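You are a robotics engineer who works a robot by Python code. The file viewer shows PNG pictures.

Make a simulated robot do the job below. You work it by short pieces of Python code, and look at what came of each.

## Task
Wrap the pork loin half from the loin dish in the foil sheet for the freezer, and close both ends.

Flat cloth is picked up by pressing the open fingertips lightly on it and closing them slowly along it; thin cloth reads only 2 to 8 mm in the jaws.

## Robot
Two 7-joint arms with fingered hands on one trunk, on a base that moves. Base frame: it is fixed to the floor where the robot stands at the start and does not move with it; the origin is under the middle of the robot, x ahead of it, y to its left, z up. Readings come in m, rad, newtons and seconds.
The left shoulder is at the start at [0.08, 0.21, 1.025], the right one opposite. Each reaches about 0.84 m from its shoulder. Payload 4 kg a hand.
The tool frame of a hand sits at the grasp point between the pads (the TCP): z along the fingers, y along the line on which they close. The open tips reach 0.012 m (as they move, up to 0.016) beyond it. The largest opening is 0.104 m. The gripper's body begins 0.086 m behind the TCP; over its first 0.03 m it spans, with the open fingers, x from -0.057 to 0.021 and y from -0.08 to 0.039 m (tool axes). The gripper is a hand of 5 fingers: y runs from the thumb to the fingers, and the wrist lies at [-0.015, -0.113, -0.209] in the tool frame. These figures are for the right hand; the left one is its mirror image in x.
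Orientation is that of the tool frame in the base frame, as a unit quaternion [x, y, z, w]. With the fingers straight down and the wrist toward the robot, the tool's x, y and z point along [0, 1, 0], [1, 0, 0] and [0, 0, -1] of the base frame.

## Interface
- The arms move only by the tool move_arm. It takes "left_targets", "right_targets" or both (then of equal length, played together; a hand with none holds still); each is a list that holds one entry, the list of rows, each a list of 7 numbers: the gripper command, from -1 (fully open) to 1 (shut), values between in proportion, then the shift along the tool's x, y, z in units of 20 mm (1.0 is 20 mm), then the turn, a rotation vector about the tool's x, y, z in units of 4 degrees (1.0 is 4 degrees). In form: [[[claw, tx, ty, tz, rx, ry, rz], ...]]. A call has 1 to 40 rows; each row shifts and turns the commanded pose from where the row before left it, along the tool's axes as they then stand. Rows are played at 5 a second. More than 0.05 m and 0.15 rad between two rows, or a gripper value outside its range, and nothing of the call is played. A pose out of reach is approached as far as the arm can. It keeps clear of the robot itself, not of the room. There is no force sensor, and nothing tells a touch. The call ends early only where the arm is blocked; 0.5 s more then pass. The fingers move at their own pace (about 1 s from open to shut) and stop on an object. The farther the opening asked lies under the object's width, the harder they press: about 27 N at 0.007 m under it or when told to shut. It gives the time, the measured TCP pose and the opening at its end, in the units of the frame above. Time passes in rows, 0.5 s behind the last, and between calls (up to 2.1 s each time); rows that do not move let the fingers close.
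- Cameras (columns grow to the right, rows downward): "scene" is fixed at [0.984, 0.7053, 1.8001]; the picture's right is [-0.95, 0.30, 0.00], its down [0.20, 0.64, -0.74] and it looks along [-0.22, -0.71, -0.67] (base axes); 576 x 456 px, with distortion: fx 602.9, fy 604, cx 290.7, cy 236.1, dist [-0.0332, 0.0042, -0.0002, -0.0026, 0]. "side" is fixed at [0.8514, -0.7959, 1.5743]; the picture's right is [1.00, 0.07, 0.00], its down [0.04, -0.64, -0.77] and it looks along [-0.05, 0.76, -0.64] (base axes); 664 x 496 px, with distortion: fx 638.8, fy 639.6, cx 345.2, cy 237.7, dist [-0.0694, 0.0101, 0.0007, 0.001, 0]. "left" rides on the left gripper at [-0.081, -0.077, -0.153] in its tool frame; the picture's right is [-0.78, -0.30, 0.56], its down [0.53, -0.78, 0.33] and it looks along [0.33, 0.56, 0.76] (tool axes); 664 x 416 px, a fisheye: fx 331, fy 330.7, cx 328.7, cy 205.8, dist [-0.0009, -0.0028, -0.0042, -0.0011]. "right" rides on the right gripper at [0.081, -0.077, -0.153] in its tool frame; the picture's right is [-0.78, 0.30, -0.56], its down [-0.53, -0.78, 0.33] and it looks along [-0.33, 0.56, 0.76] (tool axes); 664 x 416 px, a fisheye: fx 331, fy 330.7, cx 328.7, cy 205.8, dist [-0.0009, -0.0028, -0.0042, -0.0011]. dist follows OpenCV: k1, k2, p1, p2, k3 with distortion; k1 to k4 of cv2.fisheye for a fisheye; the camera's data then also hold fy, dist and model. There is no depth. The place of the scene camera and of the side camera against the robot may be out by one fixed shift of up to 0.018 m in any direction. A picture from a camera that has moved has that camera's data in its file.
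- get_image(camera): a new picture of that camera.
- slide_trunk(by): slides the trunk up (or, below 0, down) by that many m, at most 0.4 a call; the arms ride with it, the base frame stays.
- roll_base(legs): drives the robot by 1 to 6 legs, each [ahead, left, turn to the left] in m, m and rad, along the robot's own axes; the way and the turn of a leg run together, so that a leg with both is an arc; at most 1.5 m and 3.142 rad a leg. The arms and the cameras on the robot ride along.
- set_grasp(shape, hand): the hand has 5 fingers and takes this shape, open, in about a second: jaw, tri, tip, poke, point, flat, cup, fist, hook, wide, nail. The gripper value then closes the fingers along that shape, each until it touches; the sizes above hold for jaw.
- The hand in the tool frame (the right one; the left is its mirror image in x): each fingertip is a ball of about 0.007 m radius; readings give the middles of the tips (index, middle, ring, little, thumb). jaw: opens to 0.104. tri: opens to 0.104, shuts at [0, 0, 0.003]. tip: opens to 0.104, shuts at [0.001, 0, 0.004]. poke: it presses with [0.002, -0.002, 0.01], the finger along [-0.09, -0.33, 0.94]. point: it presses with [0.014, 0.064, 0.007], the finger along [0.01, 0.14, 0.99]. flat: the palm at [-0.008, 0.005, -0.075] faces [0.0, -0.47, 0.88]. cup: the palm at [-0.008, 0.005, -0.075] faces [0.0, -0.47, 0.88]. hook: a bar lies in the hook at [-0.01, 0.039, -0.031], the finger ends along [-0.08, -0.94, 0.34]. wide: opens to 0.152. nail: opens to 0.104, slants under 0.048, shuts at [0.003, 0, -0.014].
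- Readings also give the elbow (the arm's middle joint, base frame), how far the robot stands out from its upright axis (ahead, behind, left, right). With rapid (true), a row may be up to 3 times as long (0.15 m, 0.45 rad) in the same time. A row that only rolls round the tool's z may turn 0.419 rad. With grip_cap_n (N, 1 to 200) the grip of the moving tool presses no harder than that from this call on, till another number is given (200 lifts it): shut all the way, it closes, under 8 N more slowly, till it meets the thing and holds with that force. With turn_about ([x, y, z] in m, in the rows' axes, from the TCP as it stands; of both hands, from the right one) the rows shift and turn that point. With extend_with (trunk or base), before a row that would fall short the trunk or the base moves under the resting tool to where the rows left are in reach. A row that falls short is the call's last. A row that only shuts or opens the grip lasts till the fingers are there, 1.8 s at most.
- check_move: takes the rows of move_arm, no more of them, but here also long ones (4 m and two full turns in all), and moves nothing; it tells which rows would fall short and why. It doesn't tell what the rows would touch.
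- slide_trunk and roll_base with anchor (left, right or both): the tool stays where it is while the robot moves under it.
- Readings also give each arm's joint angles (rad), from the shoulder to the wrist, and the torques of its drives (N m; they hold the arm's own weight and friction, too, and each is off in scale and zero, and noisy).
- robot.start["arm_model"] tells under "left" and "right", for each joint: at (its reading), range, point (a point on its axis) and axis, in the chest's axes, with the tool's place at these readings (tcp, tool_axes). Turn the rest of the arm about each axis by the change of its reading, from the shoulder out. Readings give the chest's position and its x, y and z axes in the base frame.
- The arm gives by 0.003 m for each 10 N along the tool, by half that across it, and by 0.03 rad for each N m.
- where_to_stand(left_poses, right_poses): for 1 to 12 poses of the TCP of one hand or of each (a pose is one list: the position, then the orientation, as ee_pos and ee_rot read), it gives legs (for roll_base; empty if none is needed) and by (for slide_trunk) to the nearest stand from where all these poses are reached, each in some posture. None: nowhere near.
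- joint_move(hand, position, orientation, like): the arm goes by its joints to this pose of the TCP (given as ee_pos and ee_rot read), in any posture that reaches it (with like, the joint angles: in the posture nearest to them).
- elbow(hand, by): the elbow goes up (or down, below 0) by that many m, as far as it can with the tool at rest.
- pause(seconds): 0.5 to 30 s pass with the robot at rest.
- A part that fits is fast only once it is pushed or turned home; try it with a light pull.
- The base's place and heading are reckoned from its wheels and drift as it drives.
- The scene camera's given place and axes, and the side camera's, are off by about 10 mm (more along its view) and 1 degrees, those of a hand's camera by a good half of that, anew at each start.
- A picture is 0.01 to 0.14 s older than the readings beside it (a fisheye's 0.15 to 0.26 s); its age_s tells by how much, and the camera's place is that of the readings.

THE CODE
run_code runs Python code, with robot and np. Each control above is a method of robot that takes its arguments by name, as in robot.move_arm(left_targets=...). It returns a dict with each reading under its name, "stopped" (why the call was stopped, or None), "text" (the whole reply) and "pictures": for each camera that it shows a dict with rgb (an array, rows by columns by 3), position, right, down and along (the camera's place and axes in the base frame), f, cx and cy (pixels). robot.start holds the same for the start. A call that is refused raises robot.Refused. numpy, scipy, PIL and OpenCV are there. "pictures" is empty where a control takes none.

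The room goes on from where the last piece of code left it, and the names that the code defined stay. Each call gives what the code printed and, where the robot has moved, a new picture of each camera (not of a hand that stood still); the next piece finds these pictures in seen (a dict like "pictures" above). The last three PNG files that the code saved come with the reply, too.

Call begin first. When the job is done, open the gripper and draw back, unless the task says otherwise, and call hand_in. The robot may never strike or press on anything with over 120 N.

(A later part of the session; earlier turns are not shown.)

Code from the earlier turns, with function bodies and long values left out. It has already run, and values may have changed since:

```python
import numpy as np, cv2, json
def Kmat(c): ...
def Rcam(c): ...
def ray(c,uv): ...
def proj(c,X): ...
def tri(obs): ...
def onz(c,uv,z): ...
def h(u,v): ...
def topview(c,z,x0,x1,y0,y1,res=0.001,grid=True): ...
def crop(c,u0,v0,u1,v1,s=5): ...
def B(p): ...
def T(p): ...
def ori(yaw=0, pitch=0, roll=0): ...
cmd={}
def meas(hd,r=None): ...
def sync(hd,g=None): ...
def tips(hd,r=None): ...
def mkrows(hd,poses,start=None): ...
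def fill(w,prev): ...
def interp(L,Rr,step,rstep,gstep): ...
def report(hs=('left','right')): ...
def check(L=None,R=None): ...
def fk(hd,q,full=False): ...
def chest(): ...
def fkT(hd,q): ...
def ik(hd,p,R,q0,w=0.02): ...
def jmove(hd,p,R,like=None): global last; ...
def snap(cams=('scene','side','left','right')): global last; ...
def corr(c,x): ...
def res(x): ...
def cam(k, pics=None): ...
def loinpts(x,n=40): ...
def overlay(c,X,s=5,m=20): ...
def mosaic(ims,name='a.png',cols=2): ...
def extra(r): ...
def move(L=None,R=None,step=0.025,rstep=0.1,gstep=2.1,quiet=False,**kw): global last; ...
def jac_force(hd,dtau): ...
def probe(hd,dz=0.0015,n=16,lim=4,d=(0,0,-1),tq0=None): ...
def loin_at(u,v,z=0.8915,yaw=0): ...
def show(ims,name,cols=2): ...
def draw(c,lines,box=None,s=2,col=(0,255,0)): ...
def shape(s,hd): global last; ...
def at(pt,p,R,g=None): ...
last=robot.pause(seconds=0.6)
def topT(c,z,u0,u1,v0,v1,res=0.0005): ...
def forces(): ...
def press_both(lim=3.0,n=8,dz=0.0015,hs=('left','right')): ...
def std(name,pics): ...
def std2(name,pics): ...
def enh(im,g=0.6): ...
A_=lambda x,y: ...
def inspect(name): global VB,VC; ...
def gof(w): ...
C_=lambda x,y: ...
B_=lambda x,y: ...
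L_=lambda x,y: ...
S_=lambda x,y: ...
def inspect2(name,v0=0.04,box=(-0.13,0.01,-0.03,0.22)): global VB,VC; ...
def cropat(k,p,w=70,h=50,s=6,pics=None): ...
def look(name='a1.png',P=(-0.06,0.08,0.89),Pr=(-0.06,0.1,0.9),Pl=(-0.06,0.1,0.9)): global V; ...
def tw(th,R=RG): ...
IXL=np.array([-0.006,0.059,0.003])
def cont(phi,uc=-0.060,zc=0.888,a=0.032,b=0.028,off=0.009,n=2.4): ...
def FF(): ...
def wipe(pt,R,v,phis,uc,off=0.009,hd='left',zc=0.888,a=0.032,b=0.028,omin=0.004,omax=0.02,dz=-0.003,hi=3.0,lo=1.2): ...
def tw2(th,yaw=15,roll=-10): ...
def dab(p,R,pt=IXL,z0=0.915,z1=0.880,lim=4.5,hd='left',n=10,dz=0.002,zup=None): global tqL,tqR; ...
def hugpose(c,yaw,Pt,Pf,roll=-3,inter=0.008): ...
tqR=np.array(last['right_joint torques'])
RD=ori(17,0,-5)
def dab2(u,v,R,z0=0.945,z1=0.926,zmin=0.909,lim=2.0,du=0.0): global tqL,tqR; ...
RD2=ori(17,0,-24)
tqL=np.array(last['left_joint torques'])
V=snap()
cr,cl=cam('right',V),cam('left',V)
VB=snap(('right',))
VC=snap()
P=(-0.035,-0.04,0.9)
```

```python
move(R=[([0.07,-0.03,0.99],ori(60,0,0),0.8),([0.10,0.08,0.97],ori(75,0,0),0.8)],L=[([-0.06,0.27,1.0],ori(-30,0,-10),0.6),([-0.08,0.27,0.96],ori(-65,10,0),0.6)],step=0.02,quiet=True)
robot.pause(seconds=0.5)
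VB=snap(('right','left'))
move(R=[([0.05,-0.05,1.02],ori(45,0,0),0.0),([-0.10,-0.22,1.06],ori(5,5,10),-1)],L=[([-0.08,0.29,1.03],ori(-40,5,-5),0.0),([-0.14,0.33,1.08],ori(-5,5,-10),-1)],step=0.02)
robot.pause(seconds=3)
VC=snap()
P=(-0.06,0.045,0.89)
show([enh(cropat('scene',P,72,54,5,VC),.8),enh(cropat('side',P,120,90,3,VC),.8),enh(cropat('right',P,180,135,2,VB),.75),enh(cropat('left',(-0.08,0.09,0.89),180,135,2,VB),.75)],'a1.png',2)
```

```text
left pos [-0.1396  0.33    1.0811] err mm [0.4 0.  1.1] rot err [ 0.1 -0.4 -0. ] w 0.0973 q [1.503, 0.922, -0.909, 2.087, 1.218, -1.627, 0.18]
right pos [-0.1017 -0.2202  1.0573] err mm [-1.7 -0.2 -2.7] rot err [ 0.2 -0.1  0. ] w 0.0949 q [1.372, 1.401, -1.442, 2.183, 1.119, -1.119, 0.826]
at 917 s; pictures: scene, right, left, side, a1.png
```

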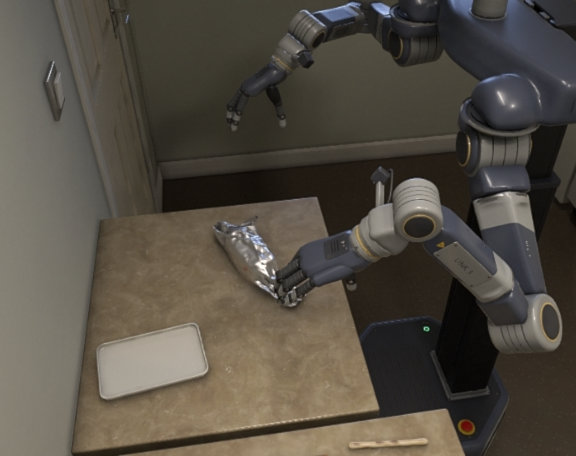

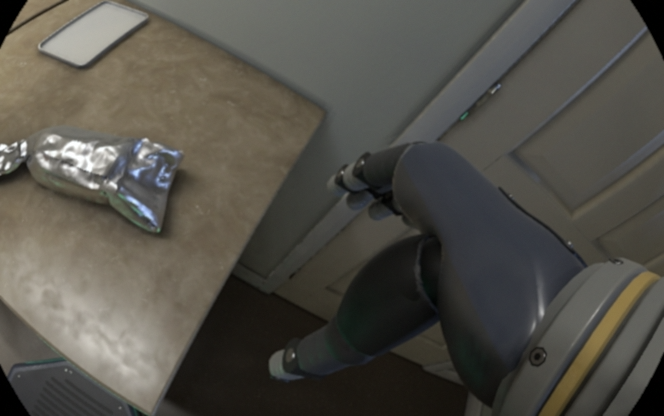

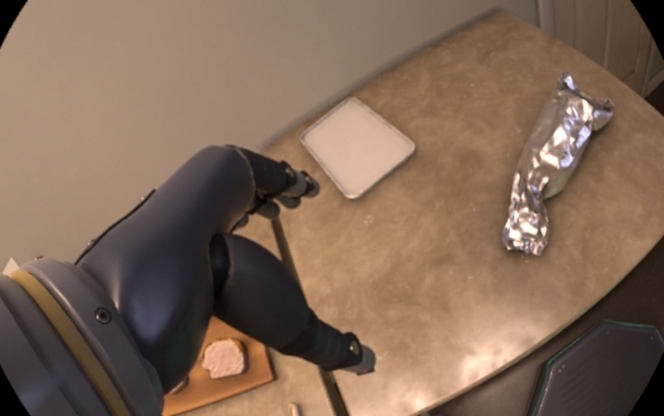

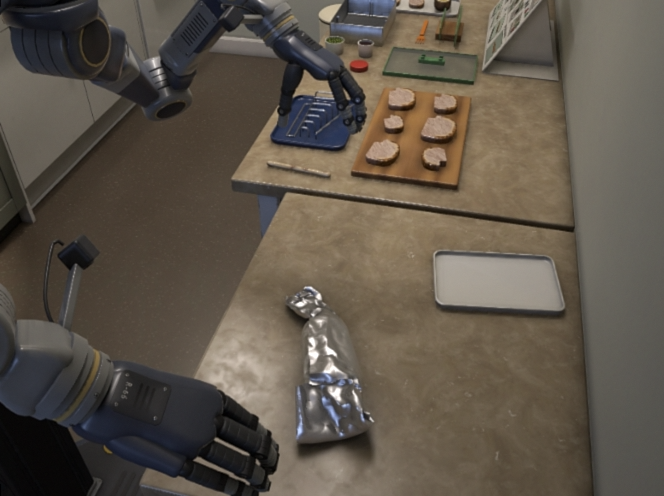

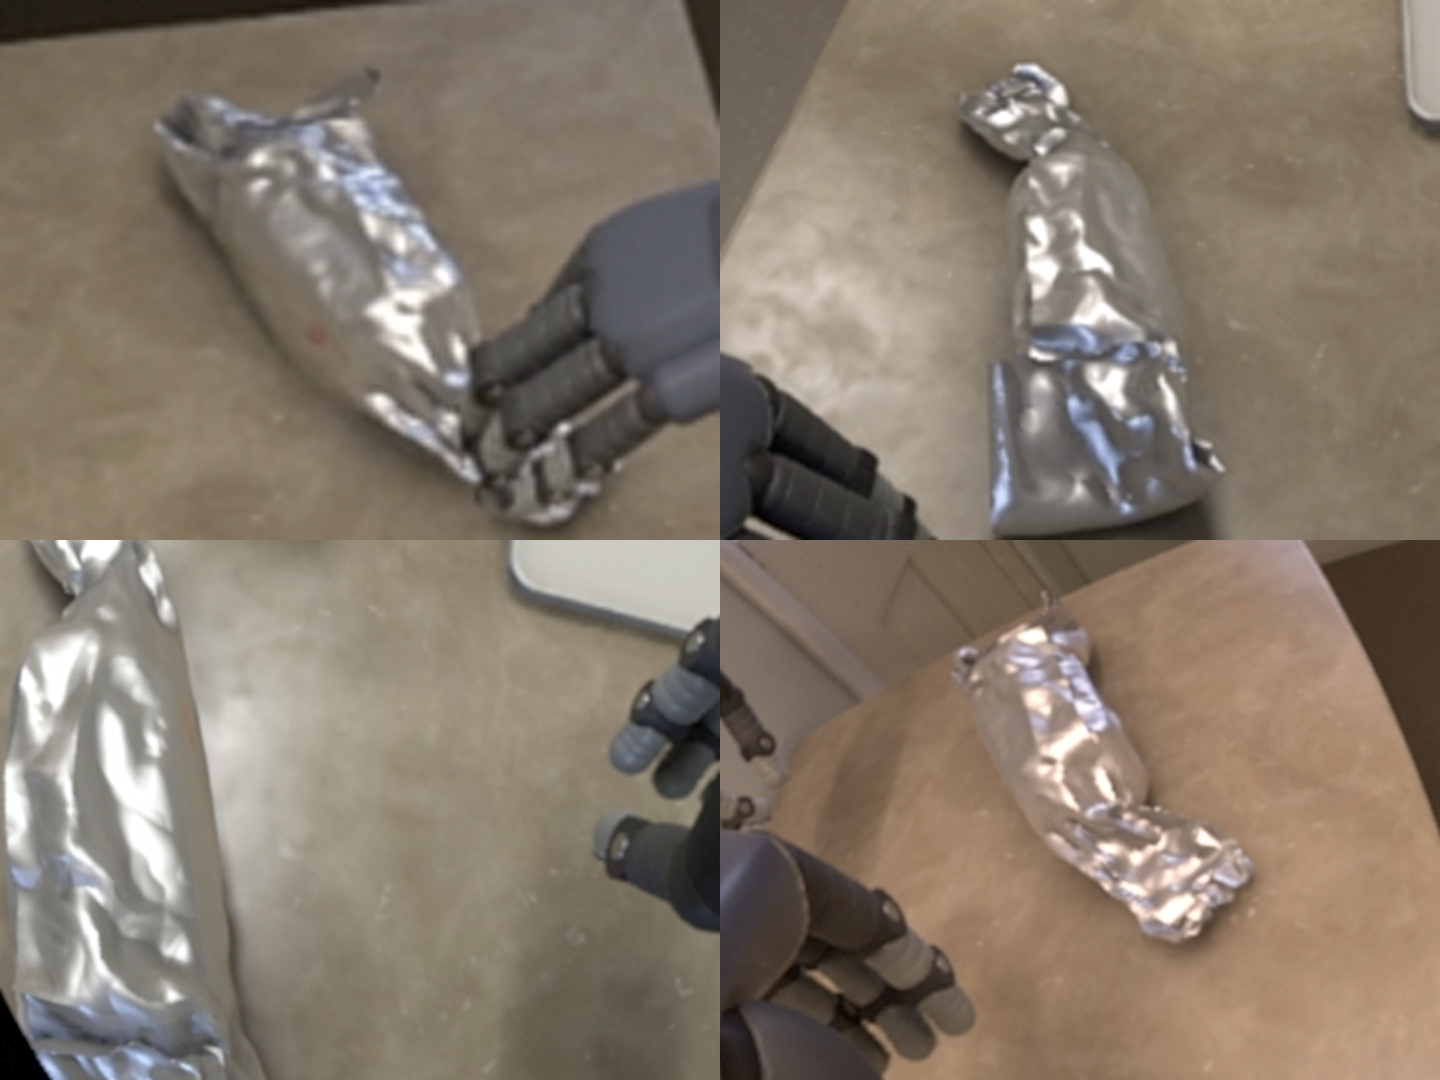

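Request:
hand_in()

```text
Handed in.
```

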